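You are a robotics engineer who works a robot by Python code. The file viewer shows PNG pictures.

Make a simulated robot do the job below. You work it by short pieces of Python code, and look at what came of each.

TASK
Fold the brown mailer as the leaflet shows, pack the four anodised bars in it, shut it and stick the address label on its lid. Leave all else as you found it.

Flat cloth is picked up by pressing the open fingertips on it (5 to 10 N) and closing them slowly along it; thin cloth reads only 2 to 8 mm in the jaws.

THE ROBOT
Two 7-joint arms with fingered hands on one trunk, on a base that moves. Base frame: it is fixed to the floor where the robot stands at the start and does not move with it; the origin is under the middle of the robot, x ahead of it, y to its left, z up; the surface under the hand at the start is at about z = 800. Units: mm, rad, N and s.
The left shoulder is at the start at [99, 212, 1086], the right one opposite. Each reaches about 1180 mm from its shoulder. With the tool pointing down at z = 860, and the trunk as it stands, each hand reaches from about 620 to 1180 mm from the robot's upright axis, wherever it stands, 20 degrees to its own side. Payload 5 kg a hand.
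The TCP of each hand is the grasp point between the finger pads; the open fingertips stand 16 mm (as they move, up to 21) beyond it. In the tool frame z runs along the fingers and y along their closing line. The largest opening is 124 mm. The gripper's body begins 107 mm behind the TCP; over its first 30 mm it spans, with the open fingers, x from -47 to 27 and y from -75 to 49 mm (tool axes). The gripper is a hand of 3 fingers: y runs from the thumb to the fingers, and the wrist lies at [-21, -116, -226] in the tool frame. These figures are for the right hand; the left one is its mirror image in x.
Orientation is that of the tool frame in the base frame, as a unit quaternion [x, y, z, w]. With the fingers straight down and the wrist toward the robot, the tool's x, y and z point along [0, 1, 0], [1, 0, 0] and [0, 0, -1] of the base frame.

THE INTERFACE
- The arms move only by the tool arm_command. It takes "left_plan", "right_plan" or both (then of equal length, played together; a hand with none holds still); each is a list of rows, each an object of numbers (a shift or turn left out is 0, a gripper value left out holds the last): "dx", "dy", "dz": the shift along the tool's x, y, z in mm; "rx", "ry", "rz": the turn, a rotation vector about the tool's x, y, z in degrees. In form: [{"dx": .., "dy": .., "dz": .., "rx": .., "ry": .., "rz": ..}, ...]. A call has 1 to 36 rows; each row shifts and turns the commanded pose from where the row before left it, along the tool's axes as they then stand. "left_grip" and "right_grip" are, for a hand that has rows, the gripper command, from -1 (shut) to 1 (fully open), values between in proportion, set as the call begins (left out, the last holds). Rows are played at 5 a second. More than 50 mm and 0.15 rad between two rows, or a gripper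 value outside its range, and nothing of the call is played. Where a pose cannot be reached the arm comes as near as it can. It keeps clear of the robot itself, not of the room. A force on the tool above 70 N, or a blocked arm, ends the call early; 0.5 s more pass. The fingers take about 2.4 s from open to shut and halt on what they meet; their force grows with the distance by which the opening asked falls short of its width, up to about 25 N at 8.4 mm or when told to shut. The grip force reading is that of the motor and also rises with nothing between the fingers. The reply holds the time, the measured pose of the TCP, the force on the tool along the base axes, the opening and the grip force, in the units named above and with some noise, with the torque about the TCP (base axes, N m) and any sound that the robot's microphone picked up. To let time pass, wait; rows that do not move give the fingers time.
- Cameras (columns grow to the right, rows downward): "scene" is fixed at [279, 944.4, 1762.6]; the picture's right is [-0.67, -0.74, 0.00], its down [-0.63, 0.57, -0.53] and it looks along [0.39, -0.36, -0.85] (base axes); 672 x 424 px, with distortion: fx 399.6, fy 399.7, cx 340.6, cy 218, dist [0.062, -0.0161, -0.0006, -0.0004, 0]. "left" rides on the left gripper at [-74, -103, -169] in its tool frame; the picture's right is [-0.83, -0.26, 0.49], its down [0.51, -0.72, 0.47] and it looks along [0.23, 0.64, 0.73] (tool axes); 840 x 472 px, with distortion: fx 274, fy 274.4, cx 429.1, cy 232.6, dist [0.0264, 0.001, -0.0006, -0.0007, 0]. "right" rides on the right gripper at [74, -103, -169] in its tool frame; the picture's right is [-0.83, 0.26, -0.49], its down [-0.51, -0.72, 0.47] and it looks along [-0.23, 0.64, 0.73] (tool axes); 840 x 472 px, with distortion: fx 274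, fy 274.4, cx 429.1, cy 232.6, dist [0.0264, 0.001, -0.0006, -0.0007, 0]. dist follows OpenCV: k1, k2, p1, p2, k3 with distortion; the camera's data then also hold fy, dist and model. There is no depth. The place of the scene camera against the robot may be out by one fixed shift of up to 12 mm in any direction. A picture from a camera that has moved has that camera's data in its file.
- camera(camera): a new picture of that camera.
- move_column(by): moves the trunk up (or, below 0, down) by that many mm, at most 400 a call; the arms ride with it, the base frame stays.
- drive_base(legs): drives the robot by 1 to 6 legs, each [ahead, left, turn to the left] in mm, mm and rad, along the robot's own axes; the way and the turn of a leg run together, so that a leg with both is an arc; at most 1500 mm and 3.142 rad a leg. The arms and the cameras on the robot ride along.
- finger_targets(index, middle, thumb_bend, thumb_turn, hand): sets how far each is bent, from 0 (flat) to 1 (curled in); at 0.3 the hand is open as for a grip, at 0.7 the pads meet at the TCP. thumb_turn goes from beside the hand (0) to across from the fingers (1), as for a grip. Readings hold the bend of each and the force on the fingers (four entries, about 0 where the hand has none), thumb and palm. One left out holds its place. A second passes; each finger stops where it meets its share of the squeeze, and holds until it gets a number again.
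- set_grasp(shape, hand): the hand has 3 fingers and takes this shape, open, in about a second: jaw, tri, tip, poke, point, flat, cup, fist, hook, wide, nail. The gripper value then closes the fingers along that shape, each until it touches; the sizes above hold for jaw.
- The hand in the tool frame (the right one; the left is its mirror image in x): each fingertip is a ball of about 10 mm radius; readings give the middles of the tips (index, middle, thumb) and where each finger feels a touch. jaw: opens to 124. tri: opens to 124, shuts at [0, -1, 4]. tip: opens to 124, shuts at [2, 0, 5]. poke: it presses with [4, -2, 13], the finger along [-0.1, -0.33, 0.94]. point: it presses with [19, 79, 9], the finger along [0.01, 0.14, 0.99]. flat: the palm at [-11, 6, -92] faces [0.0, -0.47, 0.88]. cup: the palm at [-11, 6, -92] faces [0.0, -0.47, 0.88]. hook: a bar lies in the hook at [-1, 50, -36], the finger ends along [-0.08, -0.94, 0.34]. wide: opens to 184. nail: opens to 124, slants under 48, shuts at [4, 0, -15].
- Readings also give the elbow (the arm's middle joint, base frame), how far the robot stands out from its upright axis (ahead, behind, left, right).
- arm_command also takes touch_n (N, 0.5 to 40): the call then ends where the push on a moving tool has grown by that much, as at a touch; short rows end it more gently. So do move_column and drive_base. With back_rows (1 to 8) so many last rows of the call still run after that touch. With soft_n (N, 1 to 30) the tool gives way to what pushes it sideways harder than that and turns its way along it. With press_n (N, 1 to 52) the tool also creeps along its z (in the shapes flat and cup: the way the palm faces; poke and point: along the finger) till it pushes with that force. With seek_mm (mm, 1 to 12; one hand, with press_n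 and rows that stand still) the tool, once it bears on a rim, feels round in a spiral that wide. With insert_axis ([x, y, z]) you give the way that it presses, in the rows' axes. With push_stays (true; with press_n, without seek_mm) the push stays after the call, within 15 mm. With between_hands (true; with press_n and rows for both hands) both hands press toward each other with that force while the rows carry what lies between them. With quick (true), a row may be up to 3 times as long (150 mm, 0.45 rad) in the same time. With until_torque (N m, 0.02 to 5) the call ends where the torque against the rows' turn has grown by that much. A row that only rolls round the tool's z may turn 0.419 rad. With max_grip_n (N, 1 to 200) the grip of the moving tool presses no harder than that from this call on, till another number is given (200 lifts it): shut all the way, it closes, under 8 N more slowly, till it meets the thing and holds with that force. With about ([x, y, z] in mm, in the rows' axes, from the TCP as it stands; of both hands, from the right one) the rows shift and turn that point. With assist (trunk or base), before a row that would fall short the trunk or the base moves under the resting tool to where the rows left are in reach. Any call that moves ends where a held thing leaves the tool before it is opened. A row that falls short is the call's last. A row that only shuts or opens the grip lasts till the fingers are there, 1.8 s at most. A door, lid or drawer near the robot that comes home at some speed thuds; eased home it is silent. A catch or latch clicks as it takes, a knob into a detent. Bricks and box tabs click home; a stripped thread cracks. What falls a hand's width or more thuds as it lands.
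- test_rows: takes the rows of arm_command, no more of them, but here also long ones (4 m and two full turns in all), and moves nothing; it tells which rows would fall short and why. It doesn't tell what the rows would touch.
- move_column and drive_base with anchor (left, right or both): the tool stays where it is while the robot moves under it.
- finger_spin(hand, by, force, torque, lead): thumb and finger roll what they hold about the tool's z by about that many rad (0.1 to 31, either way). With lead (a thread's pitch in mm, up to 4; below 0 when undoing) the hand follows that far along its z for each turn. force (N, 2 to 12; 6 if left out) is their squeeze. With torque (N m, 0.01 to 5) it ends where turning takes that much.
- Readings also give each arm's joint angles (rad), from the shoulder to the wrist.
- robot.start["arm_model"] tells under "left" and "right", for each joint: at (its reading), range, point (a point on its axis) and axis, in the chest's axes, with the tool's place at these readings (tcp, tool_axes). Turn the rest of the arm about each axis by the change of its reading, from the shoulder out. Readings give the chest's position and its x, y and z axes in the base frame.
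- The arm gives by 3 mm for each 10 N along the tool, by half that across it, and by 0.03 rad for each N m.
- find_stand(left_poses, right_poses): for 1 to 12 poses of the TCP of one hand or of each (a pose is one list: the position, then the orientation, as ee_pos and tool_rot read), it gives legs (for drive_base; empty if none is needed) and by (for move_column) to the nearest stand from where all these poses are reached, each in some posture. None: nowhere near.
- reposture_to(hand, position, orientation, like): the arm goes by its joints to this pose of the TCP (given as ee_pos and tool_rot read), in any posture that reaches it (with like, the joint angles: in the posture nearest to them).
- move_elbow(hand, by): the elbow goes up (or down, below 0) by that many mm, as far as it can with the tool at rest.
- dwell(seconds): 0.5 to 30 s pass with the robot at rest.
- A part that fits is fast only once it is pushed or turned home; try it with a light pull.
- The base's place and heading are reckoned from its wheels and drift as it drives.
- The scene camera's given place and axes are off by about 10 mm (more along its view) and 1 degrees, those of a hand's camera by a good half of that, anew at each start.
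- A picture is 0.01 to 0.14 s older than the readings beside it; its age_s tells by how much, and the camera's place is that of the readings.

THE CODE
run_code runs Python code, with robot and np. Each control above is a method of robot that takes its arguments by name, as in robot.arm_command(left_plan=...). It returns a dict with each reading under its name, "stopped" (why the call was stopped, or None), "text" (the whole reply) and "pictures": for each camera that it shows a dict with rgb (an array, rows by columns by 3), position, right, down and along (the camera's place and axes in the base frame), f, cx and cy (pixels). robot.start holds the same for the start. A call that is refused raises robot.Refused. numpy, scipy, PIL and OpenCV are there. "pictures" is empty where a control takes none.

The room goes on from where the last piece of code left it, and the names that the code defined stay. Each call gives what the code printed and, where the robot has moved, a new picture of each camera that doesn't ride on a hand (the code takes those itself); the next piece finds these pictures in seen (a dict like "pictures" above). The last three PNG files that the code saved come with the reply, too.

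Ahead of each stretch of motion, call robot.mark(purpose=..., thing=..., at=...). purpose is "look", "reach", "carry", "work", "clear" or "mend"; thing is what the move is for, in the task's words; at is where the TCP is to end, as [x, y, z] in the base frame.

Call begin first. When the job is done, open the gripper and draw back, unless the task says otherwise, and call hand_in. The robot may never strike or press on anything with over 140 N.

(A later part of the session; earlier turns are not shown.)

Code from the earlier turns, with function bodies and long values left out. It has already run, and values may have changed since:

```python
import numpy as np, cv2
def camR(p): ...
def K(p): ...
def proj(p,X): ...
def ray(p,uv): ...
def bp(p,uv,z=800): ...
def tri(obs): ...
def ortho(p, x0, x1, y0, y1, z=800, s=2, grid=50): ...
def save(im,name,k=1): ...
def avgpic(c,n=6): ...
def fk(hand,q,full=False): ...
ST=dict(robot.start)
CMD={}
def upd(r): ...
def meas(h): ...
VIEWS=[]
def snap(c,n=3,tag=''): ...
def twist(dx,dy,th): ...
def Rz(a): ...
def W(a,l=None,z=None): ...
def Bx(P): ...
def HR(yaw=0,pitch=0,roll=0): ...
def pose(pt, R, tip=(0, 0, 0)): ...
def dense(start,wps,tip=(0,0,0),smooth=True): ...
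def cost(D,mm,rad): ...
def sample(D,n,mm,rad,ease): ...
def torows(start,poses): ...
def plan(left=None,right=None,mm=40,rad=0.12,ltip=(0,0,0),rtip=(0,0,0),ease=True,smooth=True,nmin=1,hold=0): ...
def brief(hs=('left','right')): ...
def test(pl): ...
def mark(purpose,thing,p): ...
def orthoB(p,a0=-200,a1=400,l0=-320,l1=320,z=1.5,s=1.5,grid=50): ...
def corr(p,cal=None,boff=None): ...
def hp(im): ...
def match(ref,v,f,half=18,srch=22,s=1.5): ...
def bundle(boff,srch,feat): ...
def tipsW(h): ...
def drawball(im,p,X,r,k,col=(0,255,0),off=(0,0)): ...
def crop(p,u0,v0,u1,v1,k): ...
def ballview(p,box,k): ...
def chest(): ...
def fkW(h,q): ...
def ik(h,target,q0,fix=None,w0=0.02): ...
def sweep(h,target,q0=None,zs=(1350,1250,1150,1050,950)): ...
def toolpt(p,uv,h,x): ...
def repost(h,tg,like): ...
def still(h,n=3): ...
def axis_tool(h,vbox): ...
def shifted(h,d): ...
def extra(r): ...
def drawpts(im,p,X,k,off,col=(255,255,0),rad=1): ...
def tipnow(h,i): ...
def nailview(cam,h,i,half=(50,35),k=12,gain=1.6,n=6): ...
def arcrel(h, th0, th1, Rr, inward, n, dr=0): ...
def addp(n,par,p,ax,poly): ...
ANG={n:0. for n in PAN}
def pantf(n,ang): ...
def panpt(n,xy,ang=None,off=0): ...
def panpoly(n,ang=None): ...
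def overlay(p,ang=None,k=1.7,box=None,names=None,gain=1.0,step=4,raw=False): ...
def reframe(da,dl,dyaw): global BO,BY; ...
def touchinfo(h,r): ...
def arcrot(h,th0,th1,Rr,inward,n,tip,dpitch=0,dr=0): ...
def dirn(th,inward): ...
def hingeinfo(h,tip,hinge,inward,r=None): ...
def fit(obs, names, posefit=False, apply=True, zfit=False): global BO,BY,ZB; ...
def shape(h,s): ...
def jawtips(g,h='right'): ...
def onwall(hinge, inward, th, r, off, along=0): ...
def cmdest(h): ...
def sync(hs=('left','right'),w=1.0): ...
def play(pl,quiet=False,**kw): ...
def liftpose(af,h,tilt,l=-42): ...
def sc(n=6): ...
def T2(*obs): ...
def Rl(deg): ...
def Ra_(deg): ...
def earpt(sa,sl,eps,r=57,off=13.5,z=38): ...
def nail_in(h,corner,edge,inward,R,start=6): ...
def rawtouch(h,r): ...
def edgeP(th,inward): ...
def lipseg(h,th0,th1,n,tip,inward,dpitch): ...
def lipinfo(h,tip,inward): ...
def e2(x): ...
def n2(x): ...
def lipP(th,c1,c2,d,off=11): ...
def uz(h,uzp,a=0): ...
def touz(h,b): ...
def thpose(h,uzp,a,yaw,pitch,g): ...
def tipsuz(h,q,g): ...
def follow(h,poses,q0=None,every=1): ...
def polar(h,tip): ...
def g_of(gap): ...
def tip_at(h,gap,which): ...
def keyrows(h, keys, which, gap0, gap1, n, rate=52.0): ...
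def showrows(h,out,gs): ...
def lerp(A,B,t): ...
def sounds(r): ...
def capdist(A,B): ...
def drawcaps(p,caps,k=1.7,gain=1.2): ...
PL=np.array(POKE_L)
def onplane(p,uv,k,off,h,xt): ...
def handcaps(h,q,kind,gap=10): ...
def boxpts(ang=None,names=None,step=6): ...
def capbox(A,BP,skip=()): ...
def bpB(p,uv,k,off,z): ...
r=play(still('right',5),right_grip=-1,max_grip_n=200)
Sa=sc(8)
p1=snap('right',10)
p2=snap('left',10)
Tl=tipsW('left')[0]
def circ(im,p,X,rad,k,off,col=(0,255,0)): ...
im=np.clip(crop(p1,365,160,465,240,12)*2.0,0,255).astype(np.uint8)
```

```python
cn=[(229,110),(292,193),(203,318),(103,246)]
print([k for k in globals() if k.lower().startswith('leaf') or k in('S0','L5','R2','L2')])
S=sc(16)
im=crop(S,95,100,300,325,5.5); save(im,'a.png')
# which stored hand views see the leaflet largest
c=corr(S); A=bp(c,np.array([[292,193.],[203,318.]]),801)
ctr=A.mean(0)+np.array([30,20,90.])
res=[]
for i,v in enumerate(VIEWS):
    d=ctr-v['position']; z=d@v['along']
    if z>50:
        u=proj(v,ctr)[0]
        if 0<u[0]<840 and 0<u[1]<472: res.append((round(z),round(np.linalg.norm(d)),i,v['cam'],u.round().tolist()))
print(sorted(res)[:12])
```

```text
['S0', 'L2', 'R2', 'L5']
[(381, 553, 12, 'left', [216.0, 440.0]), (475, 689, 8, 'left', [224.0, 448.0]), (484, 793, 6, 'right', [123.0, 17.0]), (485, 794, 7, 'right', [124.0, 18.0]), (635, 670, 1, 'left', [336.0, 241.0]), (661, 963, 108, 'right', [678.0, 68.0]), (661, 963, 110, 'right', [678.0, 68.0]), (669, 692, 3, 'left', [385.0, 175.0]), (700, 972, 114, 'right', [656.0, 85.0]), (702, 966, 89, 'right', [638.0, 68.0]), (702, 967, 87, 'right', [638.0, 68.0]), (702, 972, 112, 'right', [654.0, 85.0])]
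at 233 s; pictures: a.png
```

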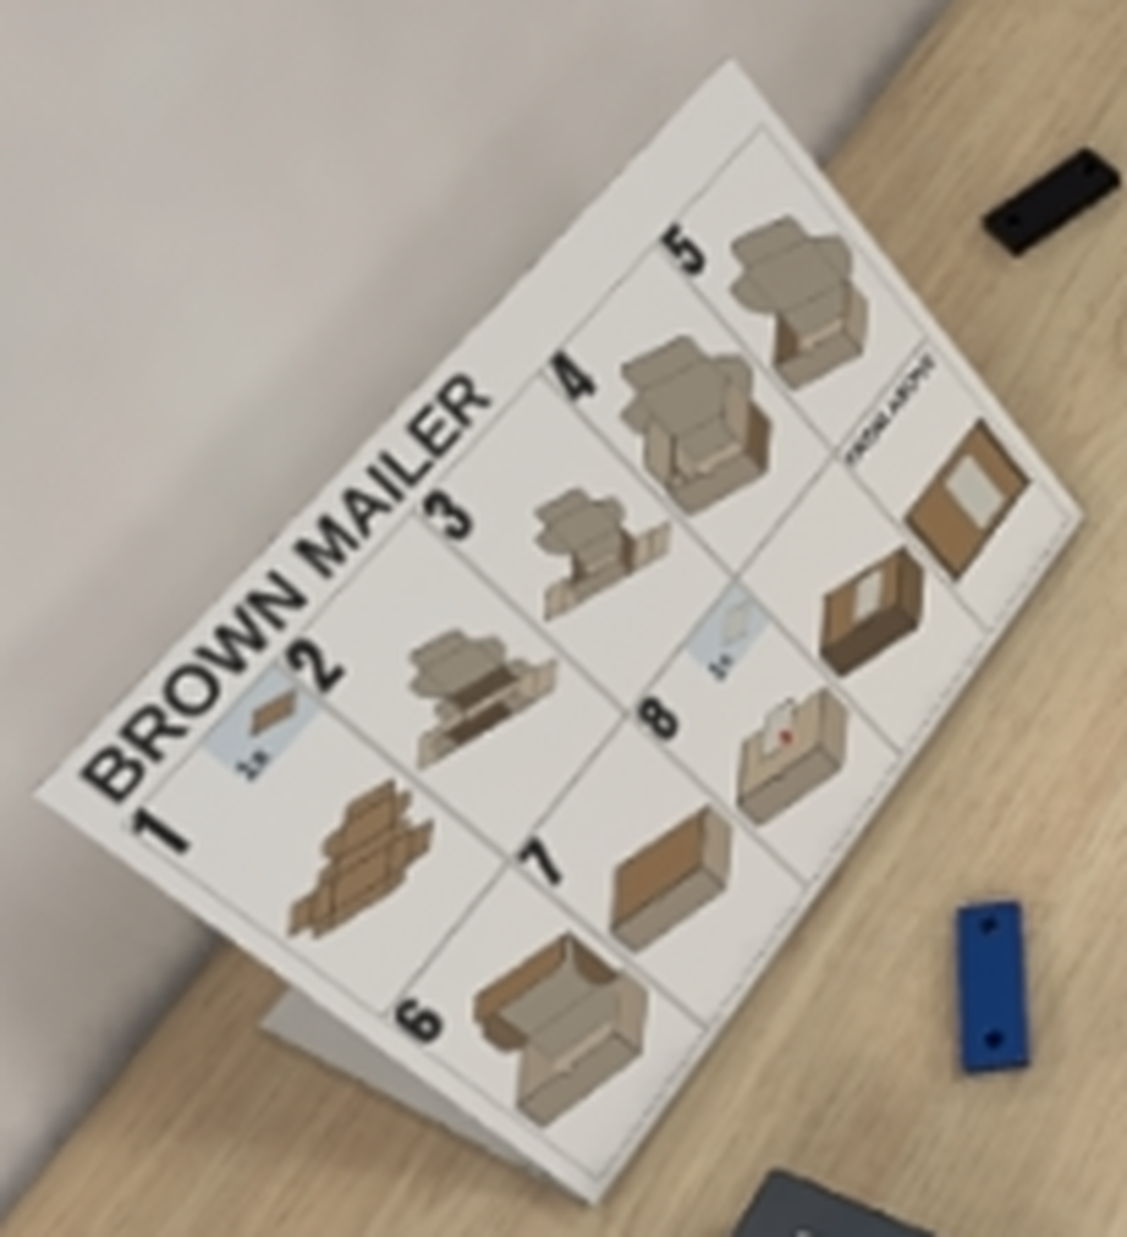

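```python
sync()
Rl_=HR(-50,42)
w1=pose((-56,-111,99),Rl_,PL); w2=pose((-55,-106,98),Rl_,PL); w3=pose((-55,-105.5,94),Rl_,PL)
mark('mend','right side wall of the mailer',w3[0])
print(Bx(CMD['left'][0]+CMD['left'][1]@PL).round(1))
p0=CMD['left']
rows=[lerp(p0,w1,0.6),w1,w2,w3]
r=play({'left':rows,'right':[CMD['right']]*4},right_grip=-1,max_grip_n=6)
print(sounds(r)); rawtouch('left',r)
sync(['left'])
r=play(still('left',7),press_n=28,insert_axis=axis_tool('left',(0,0,-1)),push_stays=True)
print(sounds(r)); rawtouch('left',r); touchinfo('left',r); brief(['right'])
p1=snap('right',6); p2=snap('left',6)
im=np.clip(crop(p2,405,265,485,335,15)*1.8,0,255).astype(np.uint8); save(im,'a.png')
im=np.clip(crop(p1,365,160,465,240,12)*2.0,0,255).astype(np.uint8); save(im,'b.png')
```

```text
[ -58.7 -113.3   85.5]
  >> left_touch: [[-2.4, -8.2, 6.4], -, -] | right_touch: [[10.4, 10.1, 4.9], -, [-0.2, -1.5, 2.6]]
L t=234.5 tcp[ -53.3 -101.5   96. ] err[ 0.4 -0.8 -0.4] 0.9deg F[-2.  -3.7  9.4] gap 0.0 ff[9.5, 0.0, 0.0, 0.1, 0.1, 0.0]
   tips[[-56.4, -105.0, 92.2], [-70.2, -62.4, 136.1], [-83.0, -80.0, 131.4]] q[0.958, 0.562, -0.923, 2.271, 0.15, -0.726, 0.562] elb[-336.  484.   36.]
R t=234.5 tcp[  -4.3 -116.9   24. ] err[ 0.9  0.9 -0. ] 0.1deg F[-0.1  3.6 -2.3] gap 13.2 ff[5.4, 0.2, 0.1, 0.0, 2.1, 0.1]
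   tips[[-13.2, -98.5, 19.5], [10.7, -101.9, 21.9], [-5.6, -128.1, 21.9]] q[1.473, 0.888, -1.107, 1.836, 1.688, -1.175, -0.862] elb[-317. -525.  233.]
[]
   left_finger forces: [9.5, 0.0, 0.0, 0.1, 0.1, 0.0]
   left_touch: [[-2.4, -8.2, 6.4], -, -]
  >> left_mean force: [-2.88, -3.14, 22.4] | left_still pressing with: 28 | left_touch: [[-3.2, -2.7, 7.9], -, -] | right_mean force: [0.38, 3.36, -2.73] | right_touch: [[9.4, 10.6, 4.9], -, [-2.5, -2.1, 3.0]]
L t=236.1 tcp[-56.4 -99.9  92.4] err[-3.8  1.5 -1.5] 0.7deg F[-4.6  0.1 26.5] gap 0.0 ff[26.0, 0.0, 0.0, 0.1, 0.0, 0.0]
   tips[[-56.8, -105.8, 89.7], [-73.4, -60.4, 132.1], [-86.3, -77.9, 127.3]] q[0.942, 0.565, -0.92, 2.269, 0.141, -0.705, 0.56] elb[-343.  483.   37.]
[]
   left_mean force: [-2.88, -3.14, 22.4]
   left_finger forces: [26.0, 0.0, 0.0, 0.1, 0.0, 0.0]
   left_touch: [[-3.2, -2.7, 7.9], -, -]
  touch left 0 rel ball (box axes) [ 0.1  1.4 -5. ] at [ -56.7 -104.4   84.7]
R t=236.1 tcp[  -4.3 -117.8   23.4] err[ 0.5 -0.2 -1. ] 0.3deg F[ 1.2  2.2 -2.5] gap 11.2 ff[4.6, 0.0, 0.0, 0.0, 1.5, 0.0]
   tips[[-13.1, -99.4, 18.9], [10.7, -103.0, 20.3], [-4.6, -129.0, 19.2]] q[1.473, 0.888, -1.107, 1.834, 1.686, -1.175, -0.864] elb[-317. -525.  233.]
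at 236 s; pictures: scene, a.png, b.png
```

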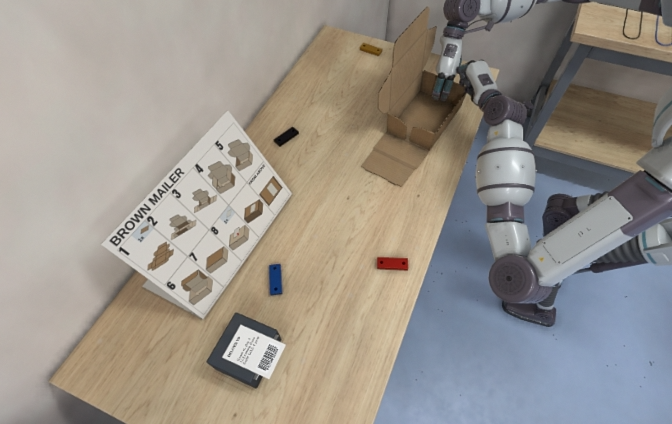

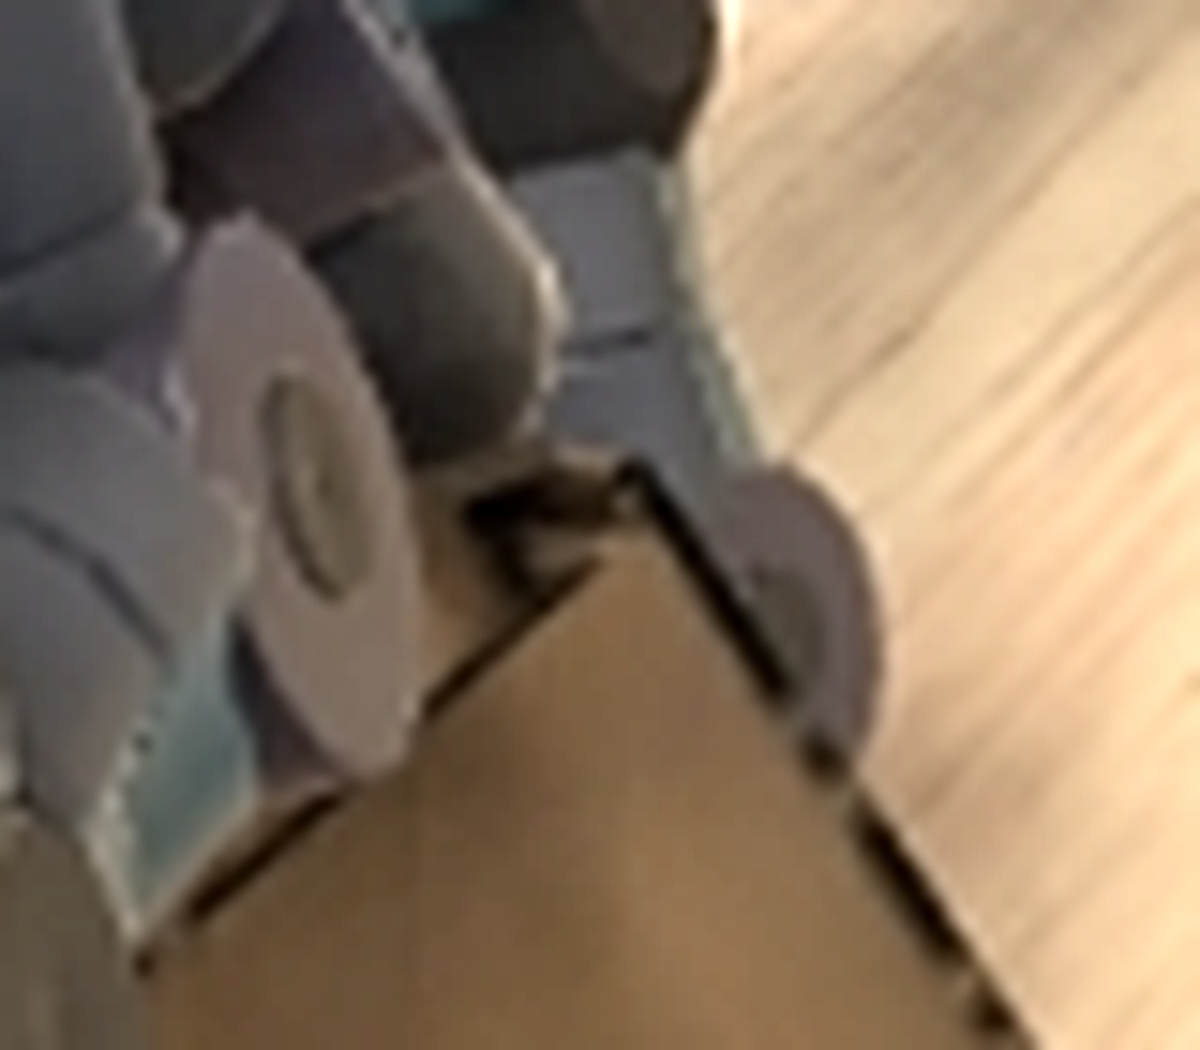

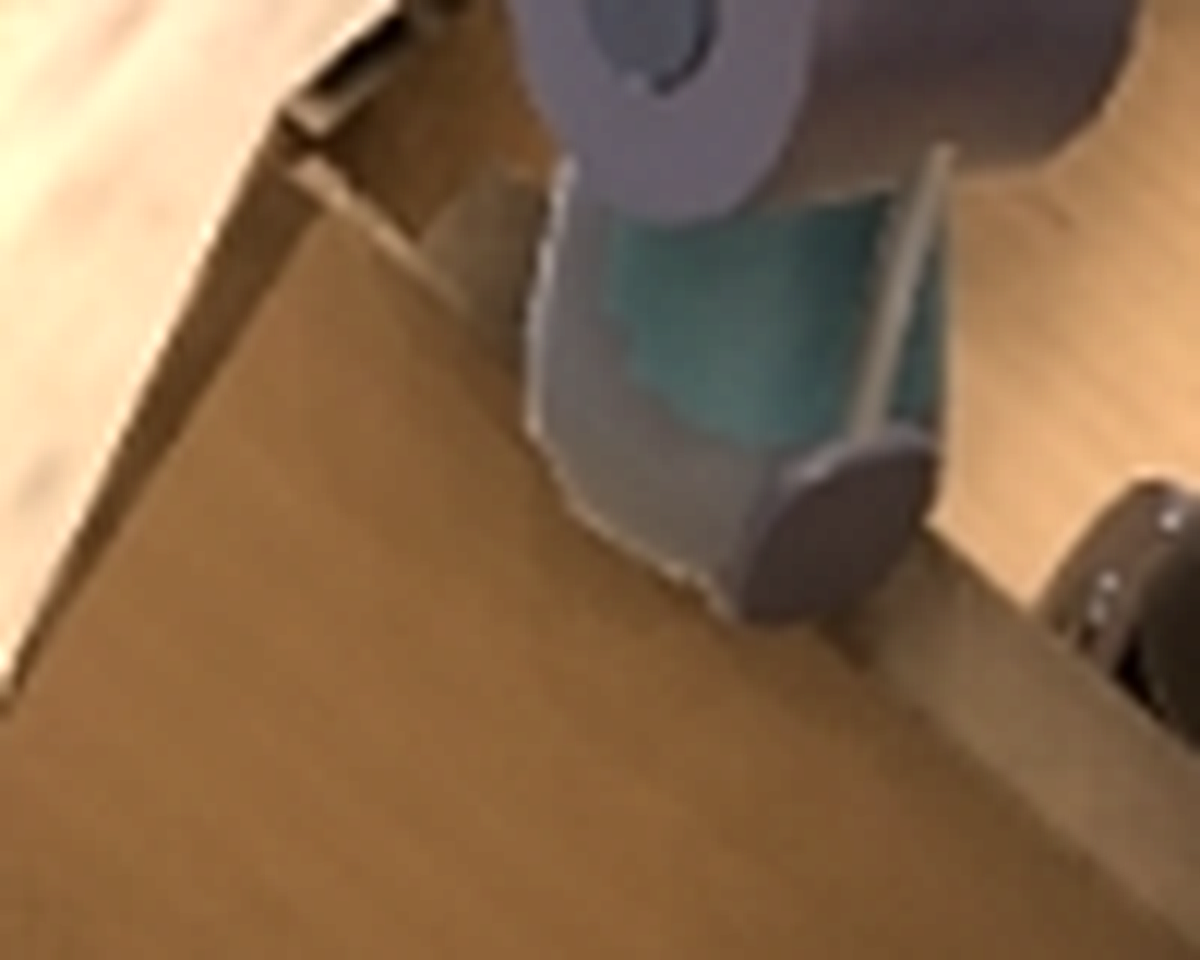

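```python
sync()
p0=CMD['left']; b=Bx(p0[0]+p0[1]@PL); print(b.round(1))
w1=pose((b[0],b[1],108),Rl_,PL)
mark('mend','right side wall of the mailer',w1[0])
r=play({'left':[lerp(p0,w1,t) for t in (0.4,0.8,1)]})
sync(['left'])
r=play(still('right',5),right_grip=-1,max_grip_n=14)
print(sounds(r)); rawtouch('right',r); touchinfo('right',r)
p1=snap('right',6); p2=snap('left',6)
im=np.clip(crop(p2,405,265,485,345,14)*1.8,0,255).astype(np.uint8); save(im,'a.png')
im=np.clip(crop(p1,330,130,500,280,7)*1.8,0,255).astype(np.uint8); save(im,'b.png')
```

```text
[ -55.6 -106.4   83.5]
  >> right_touch: [[10.3, 8.0, 4.8], -, [-2.1, -3.1, 3.3]]
L t=237.2 tcp[-53.7 -99.4 102.2] err[ 0.6  2.2 -8.2] 0.7deg F[ 0.3 -0.4  1. ] gap 0.0 ff[0.1, 0.0, 0.1, 0.0, 0.1, 0.0]
   tips[[-56.8, -104.6, 98.8], [-70.6, -60.1, 142.2], [-83.6, -77.0, 136.2]] q[0.963, 0.56, -0.915, 2.281, 0.162, -0.745, 0.56] elb[-337.  483.   40.]
  !! off by left 8.7
  >> left_mean force: [0.07, -0.01, -0.12] | right_mean force: [0.32, 0.01, 1.02] | right_touch: [[9.9, 8.8, 5.0], [-14.3, 4.0, 5.0], [-1.9, -3.2, 2.9]]
R t=238.4 tcp[  -1.1 -118.7   24.1] err[ 3.4 -0.6 -0.1] 0.2deg F[-0.2  0.9  0.6] gap 7.6 ff[9.4, 2.3, 0.2, 0.1, 11.6, 0.0]
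   tips[[-8.9, -102.0, 18.9], [13.9, -106.9, 19.9], [-1.5, -129.4, 21.1]] q[1.473, 0.89, -1.107, 1.836, 1.689, -1.176, -0.862] elb[-317. -527.  234.]
[]
   right_mean force: [0.32, 0.01, 1.02]
   right_finger forces: [9.4, 2.3, 0.2, 0.1, 11.6, 0.0]
   right_touch: [[9.9, 8.8, 5.0], [-14.3, 4.0, 5.0], [-1.9, -3.2, 2.9]]
  touch right 0 rel ball (box axes) [-2.1 -7.9  0.3] at [ -11.  -109.9   19.2]
  touch right 1 rel ball (box axes) [-0.7 -7.8 -0.7] at [  13.2 -114.7   19.2]
  touch right 2 rel ball (box axes) [2.3 7.5 0.1] at [   0.8 -121.9   21.2]
at 238 s; pictures: scene, a.png, b.png
```

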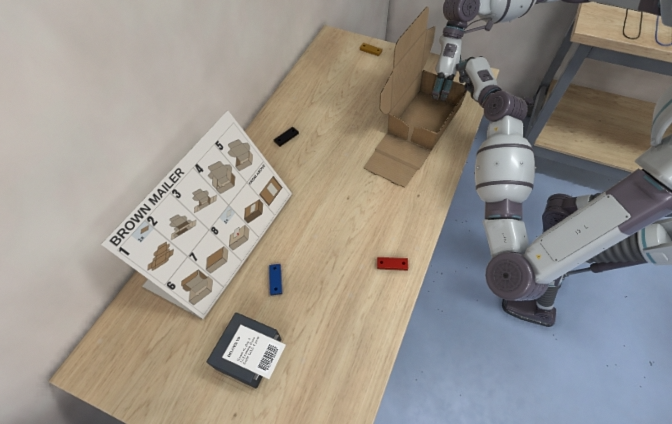

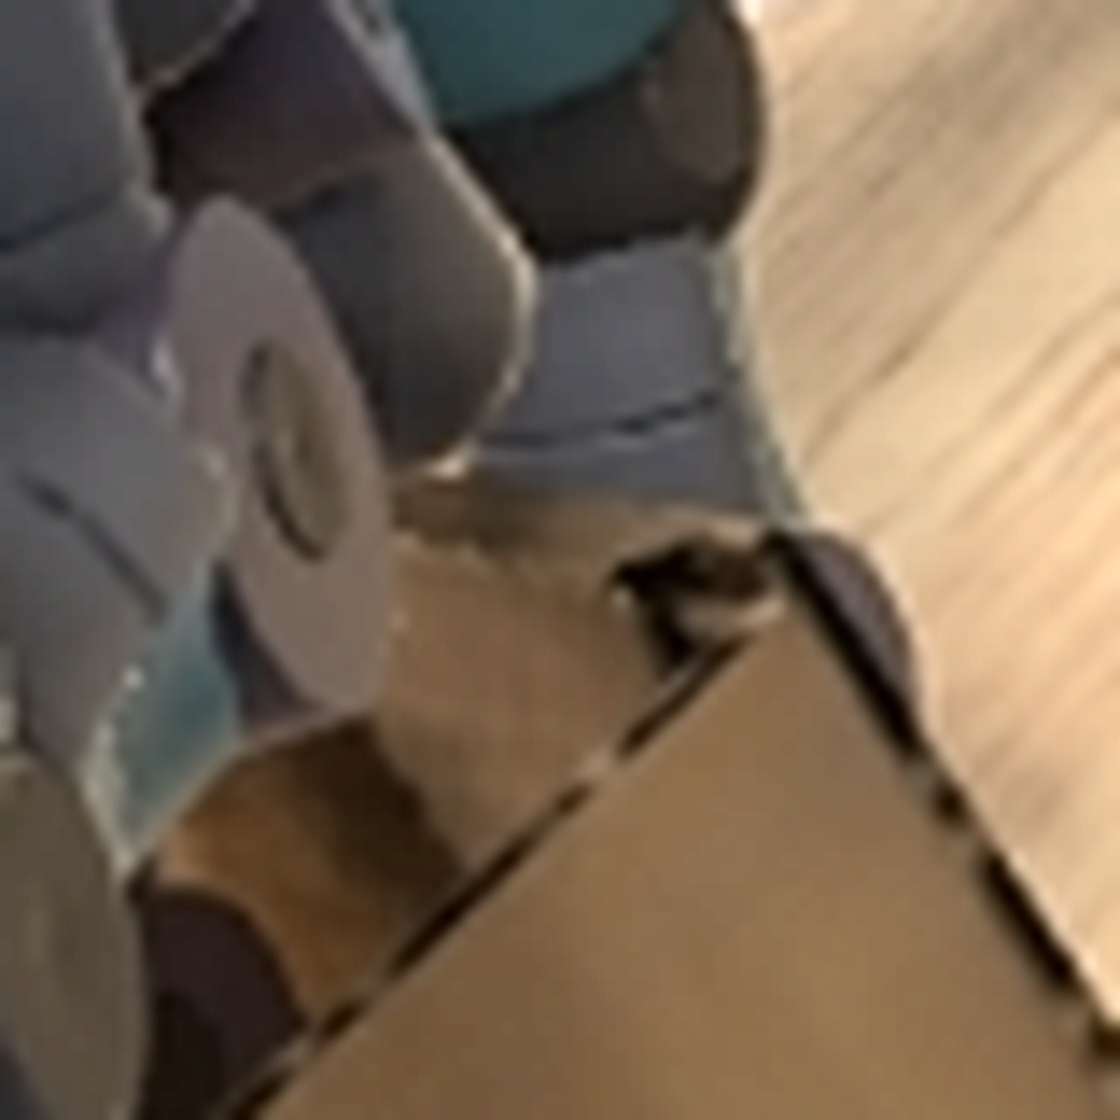

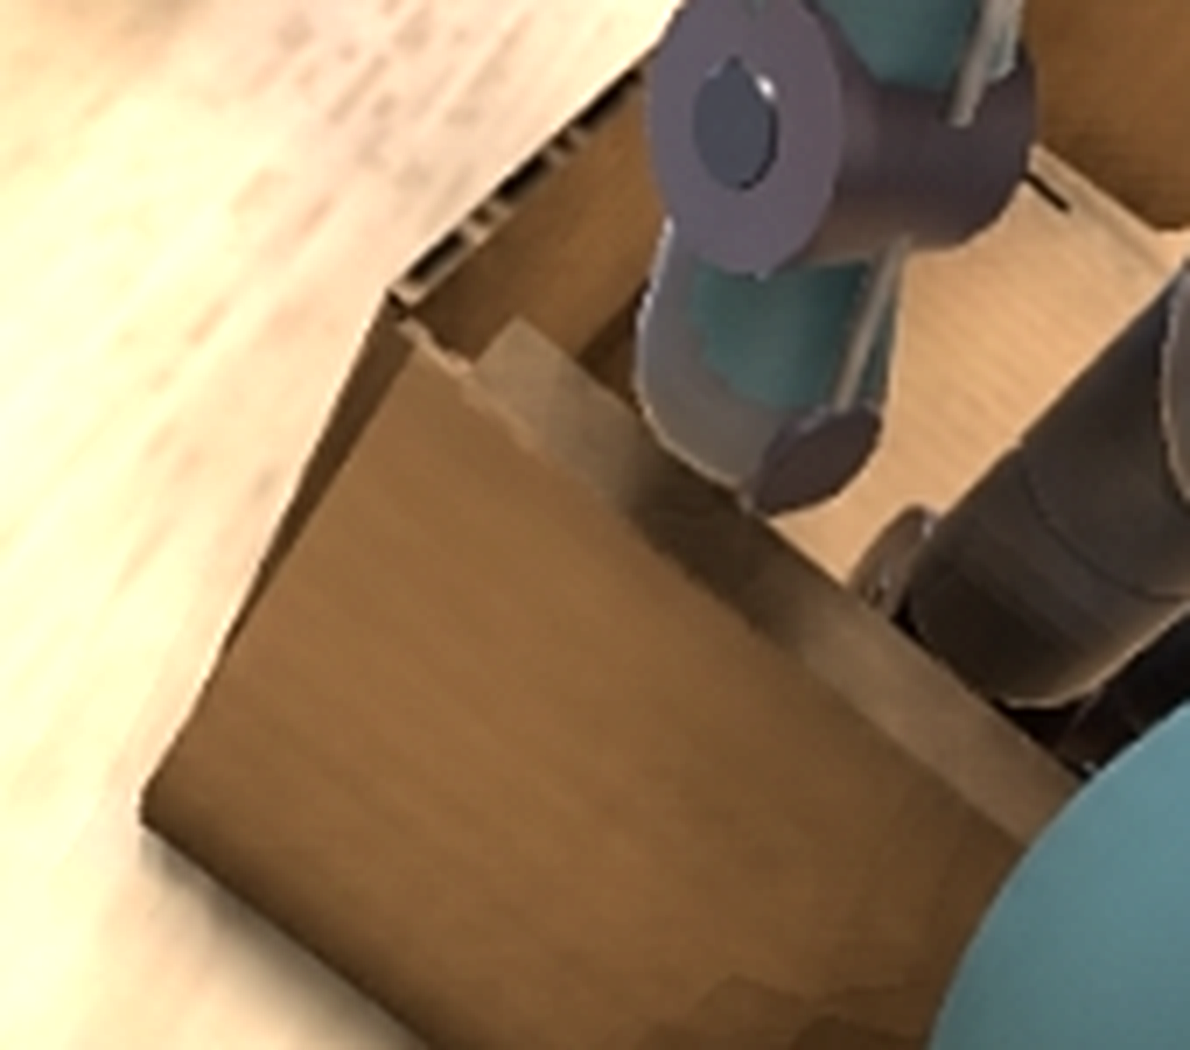

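```python
print('c2 corner',T2((p1,(518,318),7,(330,130)),(p2,(612,568),14,(405,265))))
print('outer top',T2((p1,(420,345),7,(330,130)),(p2,(778,530),14,(405,265))))
print('front top',T2((p1,(388,293),7,(330,130)),(p2,(795,600),14,(405,265))))
Sa=sc(8)
reframe(22,-2,-11)
save(overlay(Sa,k=6,box=(340,0,500,200),step=6),'c.png')
save(crop(Sa,340,0,500,200,6),'a.png')
save(overlay(p1,k=1.7),'b.png')
```

```text
c2 corner (array([ -70.9, -100.4,   85.7]), [[0.8, -0.3], [0.6, 0.1]])
outer top (array([ -76.5, -106.6,   83.1]), [[0.6, -0.2], [0.5, 0.0]])
front top (array([ -80.8, -102.3,   82. ]), [[0.5, -0.2], [0.4, 0.0]])
at 238 s; pictures: c.png, a.png, b.png
```

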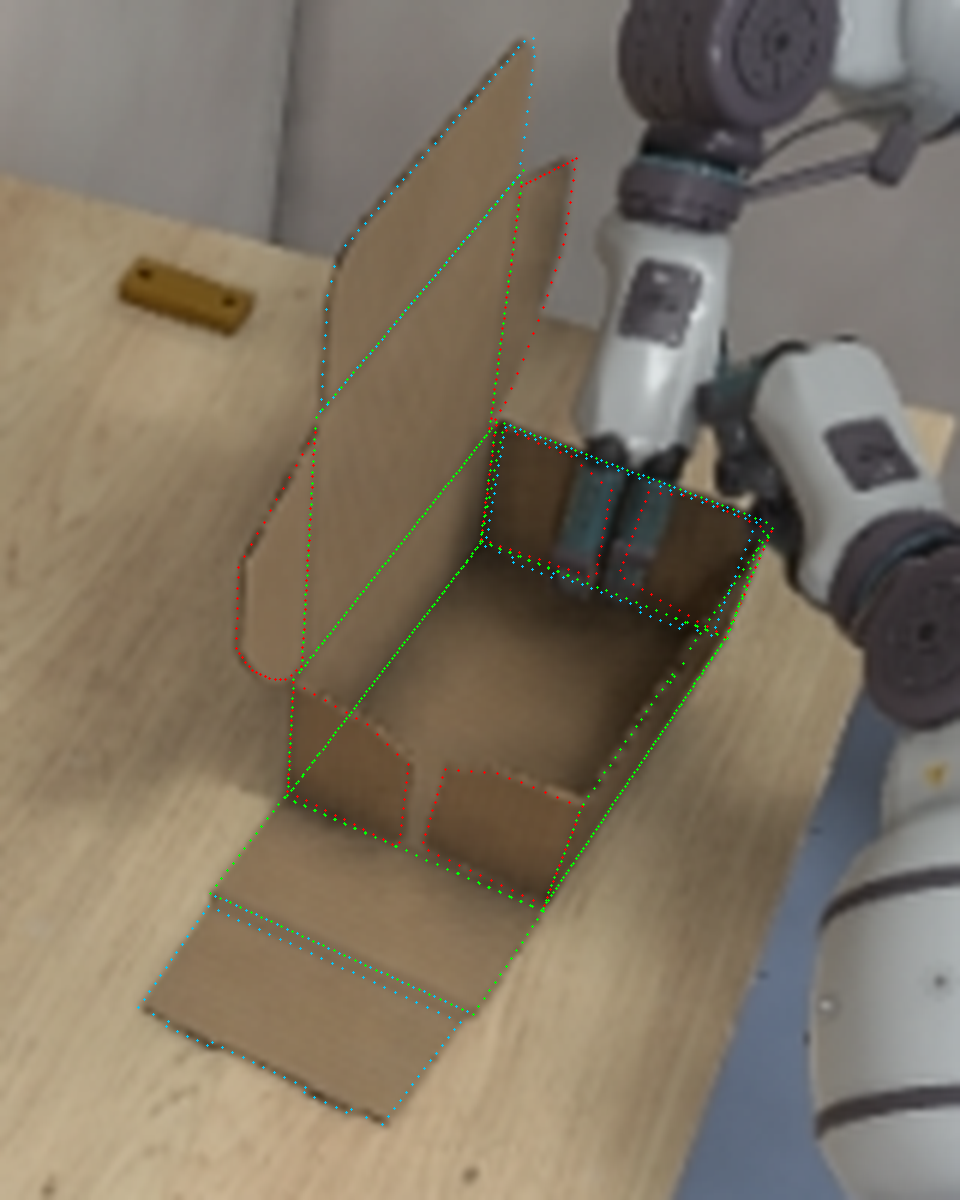

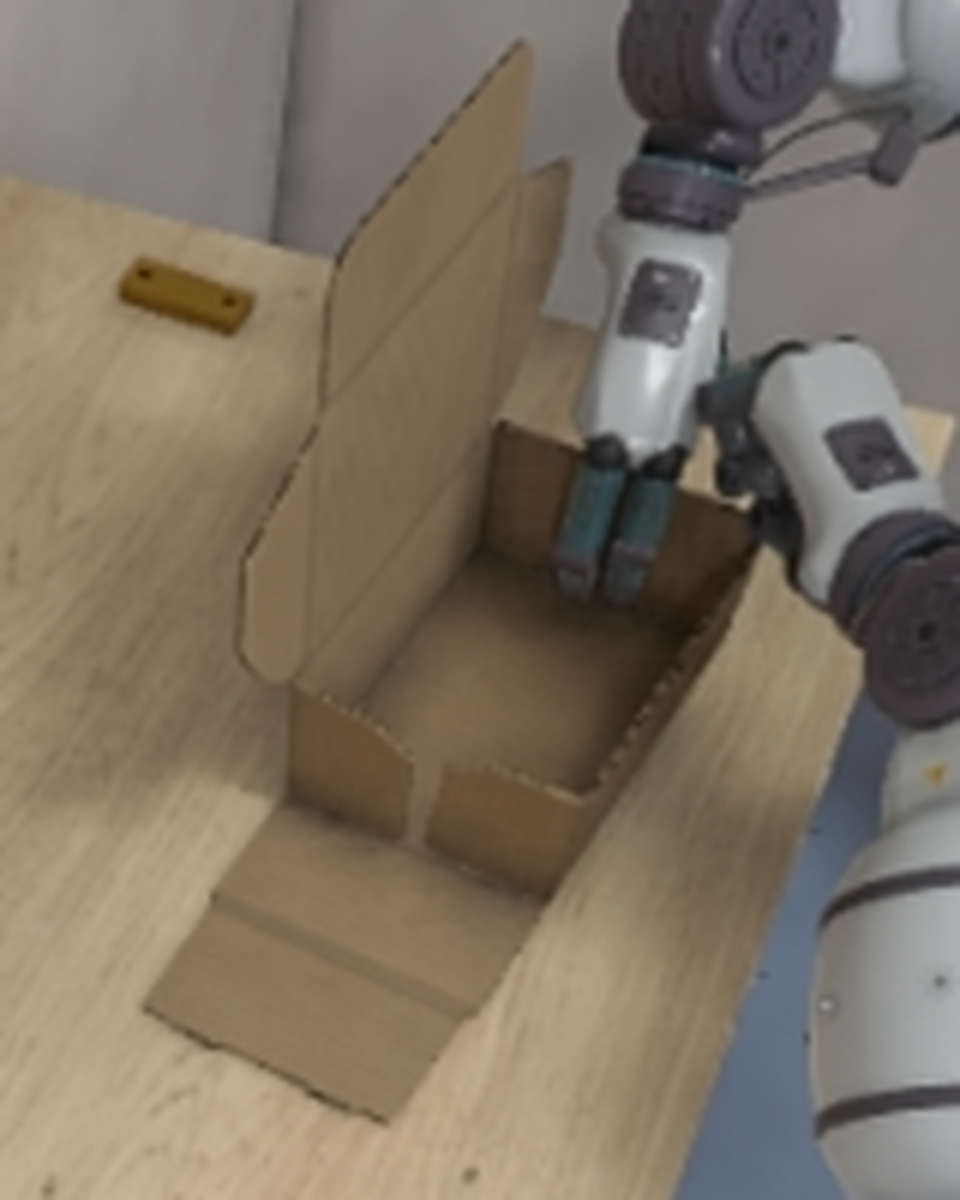

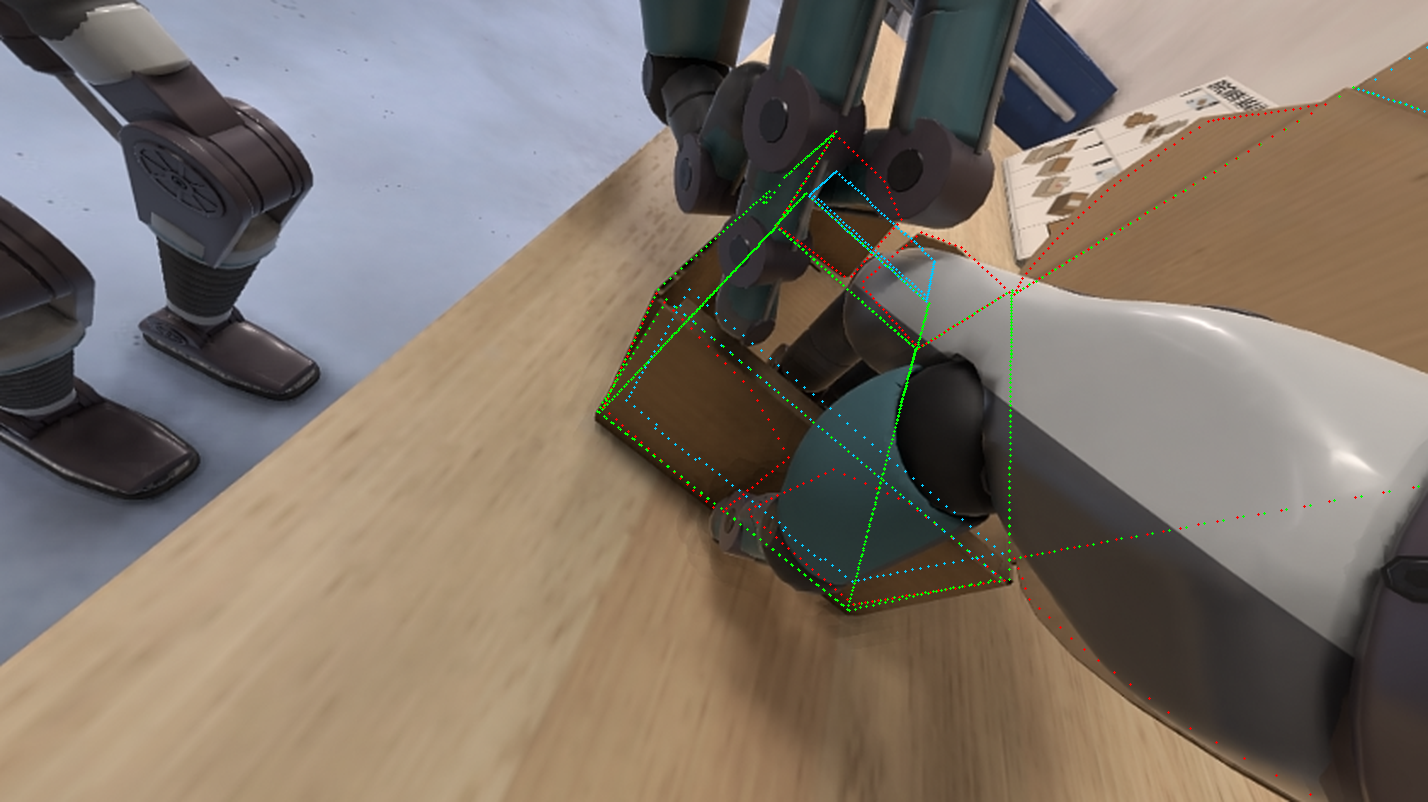

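```python
print('c2 corner',T2((p1,(518,318),7,(330,130)),(p2,(612,568),14,(405,265))))
print('outer top',T2((p1,(420,345),7,(330,130)),(p2,(778,530),14,(405,265))))
print('front top',T2((p1,(388,293),7,(330,130)),(p2,(795,600),14,(405,265))))
for uv in [(620,400),(780,530),(850,590),(1080,785)]: print(bpB(p1,uv,7,(330,130),85.7))
brief()
```

```text
c2 corner (array([ -72.5, -114.3,   85.7]), [[0.8, -0.3], [0.6, 0.1]])
outer top (array([ -76.8, -121.4,   83.1]), [[0.6, -0.2], [0.5, 0.0]])
front top (array([ -81.7, -118.1,   82. ]), [[0.5, -0.2], [0.4, 0.0]])
[ -62.2 -114.5   85.7]
[ -45.3 -114.1   85.7]
[ -37.6 -114.2   85.7]
[ -12.1 -114.4   85.7]
L t=238.4 tcp[ -55.7 -110.2  102.1] err[ 0.1 -0.1  0.1] 0.0deg F[ 0.2 -0.1 -0.1] gap 0.0 ff[0.0, 0.0, 0.1, 0.0, 0.1, 0.0]
   tips[[-56.3, -116.0, 99.4], [-79.7, -74.9, 142.1], [-89.4, -94.0, 137.4]] q[0.963, 0.56, -0.915, 2.281, 0.162, -0.744, 0.56] elb[-445.  408.   40.]
R t=238.4 tcp[  -0.4 -119.    24.1] err[1.7 0.1 0.1] 0.1deg F[-0.4  0.8  0.6] gap 7.6 ff[9.4, 2.3, 0.2, 0.1, 11.6, 0.0]
   tips[[-11.3, -104.0, 18.9], [12.1, -104.5, 19.9], [1.2, -129.6, 21.1]] q[1.473, 0.89, -1.107, 1.836, 1.689, -1.176, -0.862] elb[-233. -580.  233.]
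at 238 s; pictures: none, as the robot has not moved
```

```python
sync()
Rl_=CMD['left'][1]
w1=pose((-56,-110.5,98),Rl_,PL); w2=pose((-56,-110.3,94.5),Rl_,PL)
mark('work','right side wall of the mailer',w2[0])
r=play({'left':[w1,w2],'right':[CMD['right']]*2},right_grip=-1,max_grip_n=7)
print(sounds(r)); rawtouch('left',r)
r=play(still('left',8),press_n=30,insert_axis=axis_tool('left',(0,0,-1)),push_stays=True)
print(sounds(r)); rawtouch('left',r); touchinfo('left',r); brief(['right'])
p1=snap('right',6); p2=snap('left',6)
im=np.clip(crop(p2,405,265,485,345,14)*1.8,0,255).astype(np.uint8); save(im,'a.png')
im=np.clip(crop(p1,330,130,500,280,7)*1.8,0,255).astype(np.uint8); save(im,'b.png')
```

```text
>> right_touch: [[9.5, 8.6, 5.1], [-14.3, 4.0, 4.2], [-1.9, -2.7, 3.9]]
L t=239.3 tcp[ -53.5 -104.5   97.6] err[2.2 0.9 0.6] 0.0deg F[-0.5  0.1 -0.2] gap 0.0 ff[0.0, 0.0, 0.0, 0.0, 0.0, 0.0]
   tips[[-54.1, -110.3, 94.9], [-77.5, -69.1, 137.6], [-87.2, -88.2, 132.9]] q[0.956, 0.572, -0.911, 2.276, 0.166, -0.726, 0.559] elb[-445.  409.   40.]
R t=239.3 tcp[  -0.5 -118.9   24.5] err[-0.1  0.2  0.6] 0.0deg F[0.1 0.2 1.8] gap 6.3 ff[6.4, 0.7, 0.0, 0.0, 6.7, 0.0]
   tips[[-12.0, -106.4, 20.0], [10.7, -102.9, 20.4], [1.9, -131.0, 21.5]] q[1.475, 0.89, -1.105, 1.836, 1.689, -1.176, -0.862] elb[-234. -579.  234.]
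[]
   left_finger forces: [0.0, 0.0, 0.0, 0.0, 0.0, 0.0]
  >> left_mean force: [-3.52, 0.99, 19.76] | left_still pressing with: 30 | left_touch: [[-5.5, 8.0, 12.8], -, -] | right_mean force: [2.21, -0.55, -0.39] | right_touch: [[10.5, 7.9, 5.0], [-14.6, 3.9, 4.6], [-1.9, -3.5, 3.0]] | heard: click, click
L t=241.5 tcp[ -56.3 -104.1   87.7] err[-1.7  0.9 -9.6] 1.5deg F[ 1.2  2.1 31. ] gap 0.0 ff[33.4, 0.0, 0.0, 0.1, 0.1, 0.0]
   tips[[-54.2, -111.3, 86.5], [-81.0, -67.9, 126.6], [-90.7, -87.1, 122.0]] q[0.918, 0.576, -0.902, 2.26, 0.136, -0.661, 0.555] elb[-462.  410.   33.]
['heard: click, click']
   left_mean force: [-3.52, 0.99, 19.76]
   left_finger forces: [33.4, 0.0, 0.0, 0.1, 0.1, 0.0]
   left_touch: [[-5.5, 8.0, 12.8], -, -]
  touch left 0 rel ball (box axes) [ 5.8 -6.2 -2.8] at [ -48.4 -117.5   83.8]
R t=241.5 tcp[  -3.5 -118.7   24.2] err[-3.   0.3  0.3] 0.2deg F[ 1.5 -1.3 -0.8] gap 7.1 ff[4.2, 0.5, 0.0, 0.0, 5.9, 0.0]
   tips[[-14.0, -106.1, 19.1], [8.8, -104.7, 19.7], [-0.6, -130.3, 21.8]] q[1.473, 0.89, -1.107, 1.834, 1.686, -1.176, -0.864] elb[-234. -579.  234.]
at 241 s; pictures: scene, a.png, b.png
```

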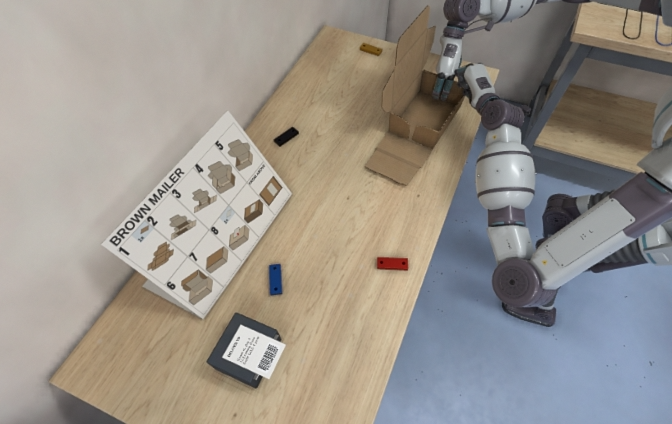

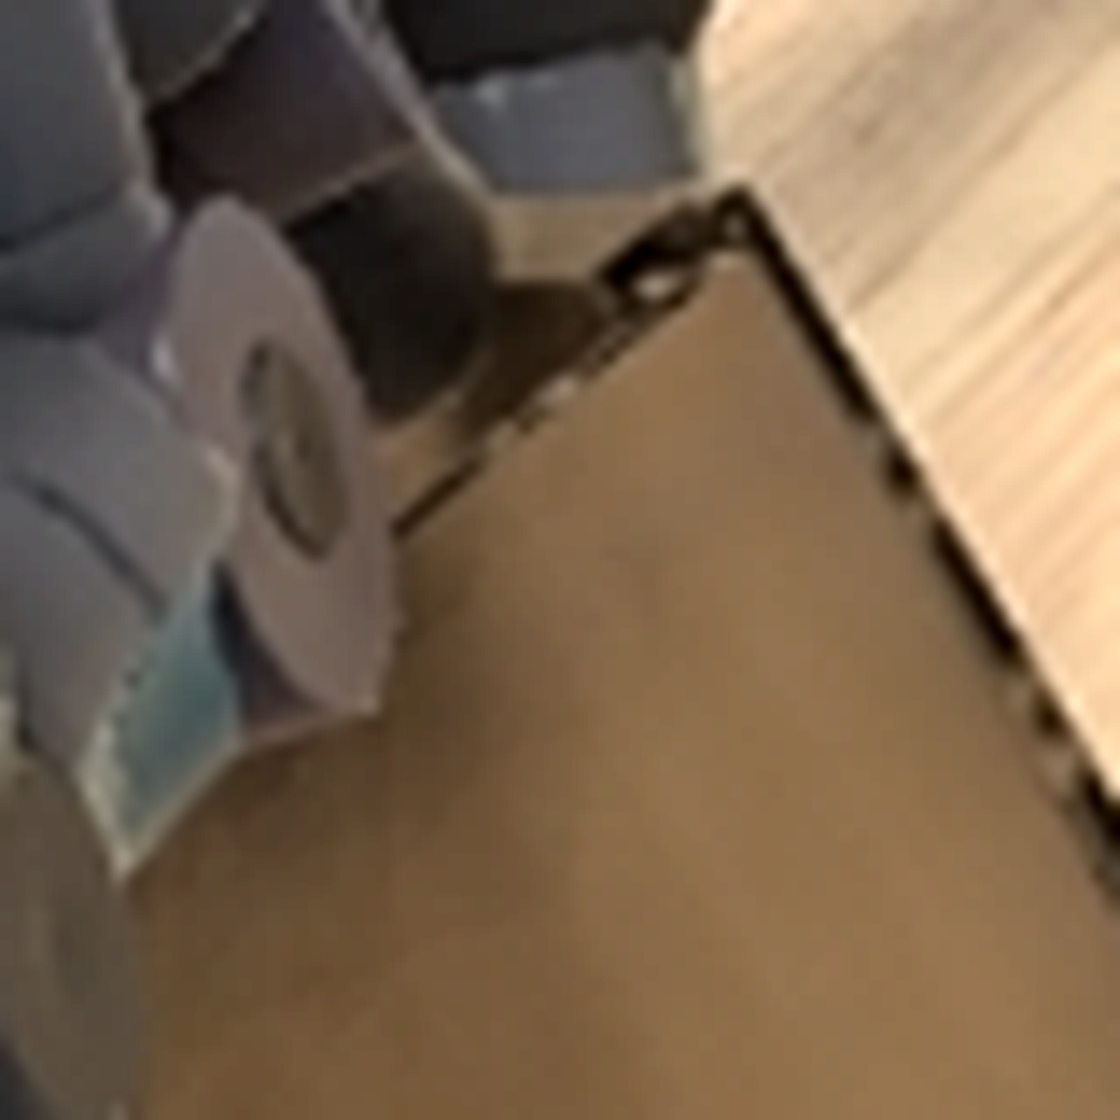

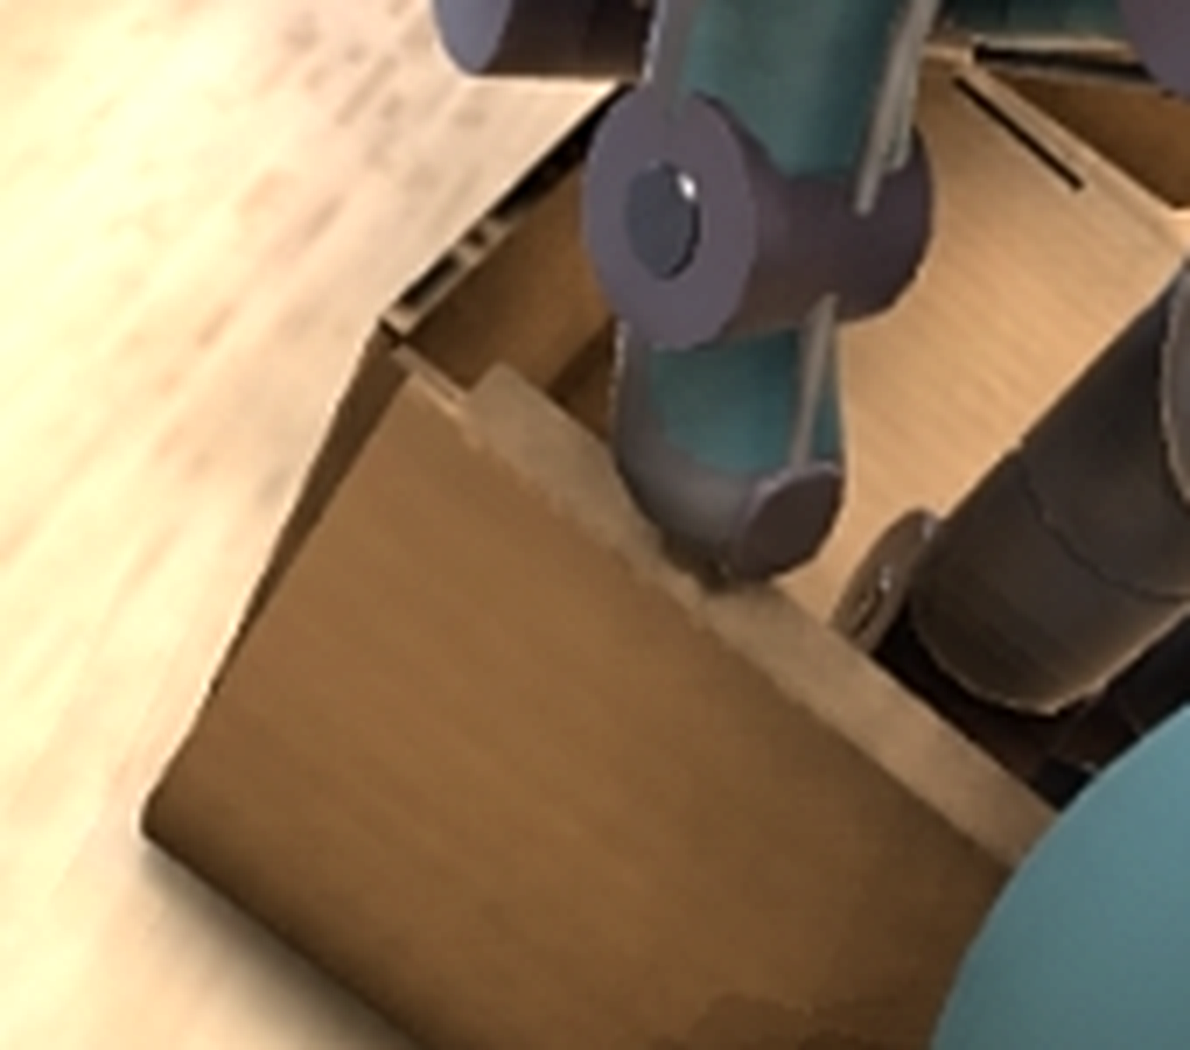

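```python
ANG.update(sideR=90,brR=88,inR=92,feR=90,beR=90)
reframe(-2,0.3,0.4)
BP=boxpts()
sync(); CMD['left']=(CMD['left'][0]+np.array([0,0,-8.]),CMD['left'][1])
gL=g_of(50)
ready=thpose('left',(-196,24),0,80,52,gL)
hover=thpose('left',(-200,42),0,80,52,1)
b=Bx(CMD['left'][0]+CMD['left'][1]@PL); print(b.round(1))
WL=[pose((b[0]-4,b[1]+6,118),CMD['left'][1],PL),pose((-55,-20,150),HR(-50,42),PL),pose((-30,150,150),HR(-68,46),PL),hover]
pl=plan(left=WL,ltip=PL,mm=42,rad=0.1); print(len(pl['left']))
print('box',min(capbox(handcaps('left',q,'poke'),BP) for q in pl['left'][2:]))
q=follow('left',WL+[ready,thpose('left',(-138,24),0,80,52,gL),thpose('left',(-15,140),0,84,40,gL),thpose('left',(25,96),0,88,5,gL),thpose('left',(-11,20),0,90,0,-0.8)])
test(pl)
print(tipsuz('left',ready,gL))
```

```text
[ -53.7 -110.8   70.1]
13
box (50.5, (7, 'front'))
   0 [ 0.96  0.58 -0.89  2.31  0.18 -0.73  0.56] err 0.0 margin 0.20 elbow [-441.  420.   43.] wrist [-228.   68.  207.]
   1 [ 1.24  0.92 -1.02  2.28  0.64 -0.4   0.45] err 0.1 margin 0.23 elbow [-436.  543.  183.] wrist [-190.  180.  242.]
   2 [ 1.79  1.19 -1.6   1.92 -0.04  0.56  1.29] err 0.1 margin 0.60 elbow [-464.  609.  343.] wrist [-99. 387. 225.]
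   3 [ 1.71  1.08 -1.59  1.42  0.01  1.18  1.18] err 0.1 margin 0.83 elbow [-423.  588.  311.] wrist [-15. 526. 149.]
   4 [ 1.65  1.05 -1.59  1.33  0.02  1.24  1.12] err 0.0 margin 0.76 elbow [-417.  581.  292.] wrist [-19. 545. 102.]
   5 [ 1.65  1.03 -1.59  1.43  0.02  1.12  1.11] err 0.0 margin 0.89 elbow [-411.  576.  288.] wrist [-19. 487. 102.]
   6 [ 1.97  0.98 -1.71  1.73 -0.2   0.81  1.47] err 0.0 margin 0.78 elbow [-368.  569.  367.] wrist [ -1. 343. 264.]
   7 [ 2.41  0.66 -2.22  1.78 -0.61  0.63  1.94] err 0.1 margin 0.35 elbow [-265.  473.  513.] wrist [ 18. 194. 318.]
   8 [ 2.34  0.67 -2.28  1.73 -0.68  0.65  1.85] err 0.0 margin 0.29 elbow [-261.  478.  482.] wrist [ 21. 228. 249.]
test: every row is in reach
left fingertips at the last pose, as now bent (base frame): [[762.0, 333.0, 906.0], [755.0, 389.0, 939.0], [739.0, 375.0, 935.0]]
[[-151.3, 79.3], [-155.2, 79.0], [-196.0, 24.0]]
at 241 s; pictures: scene
```

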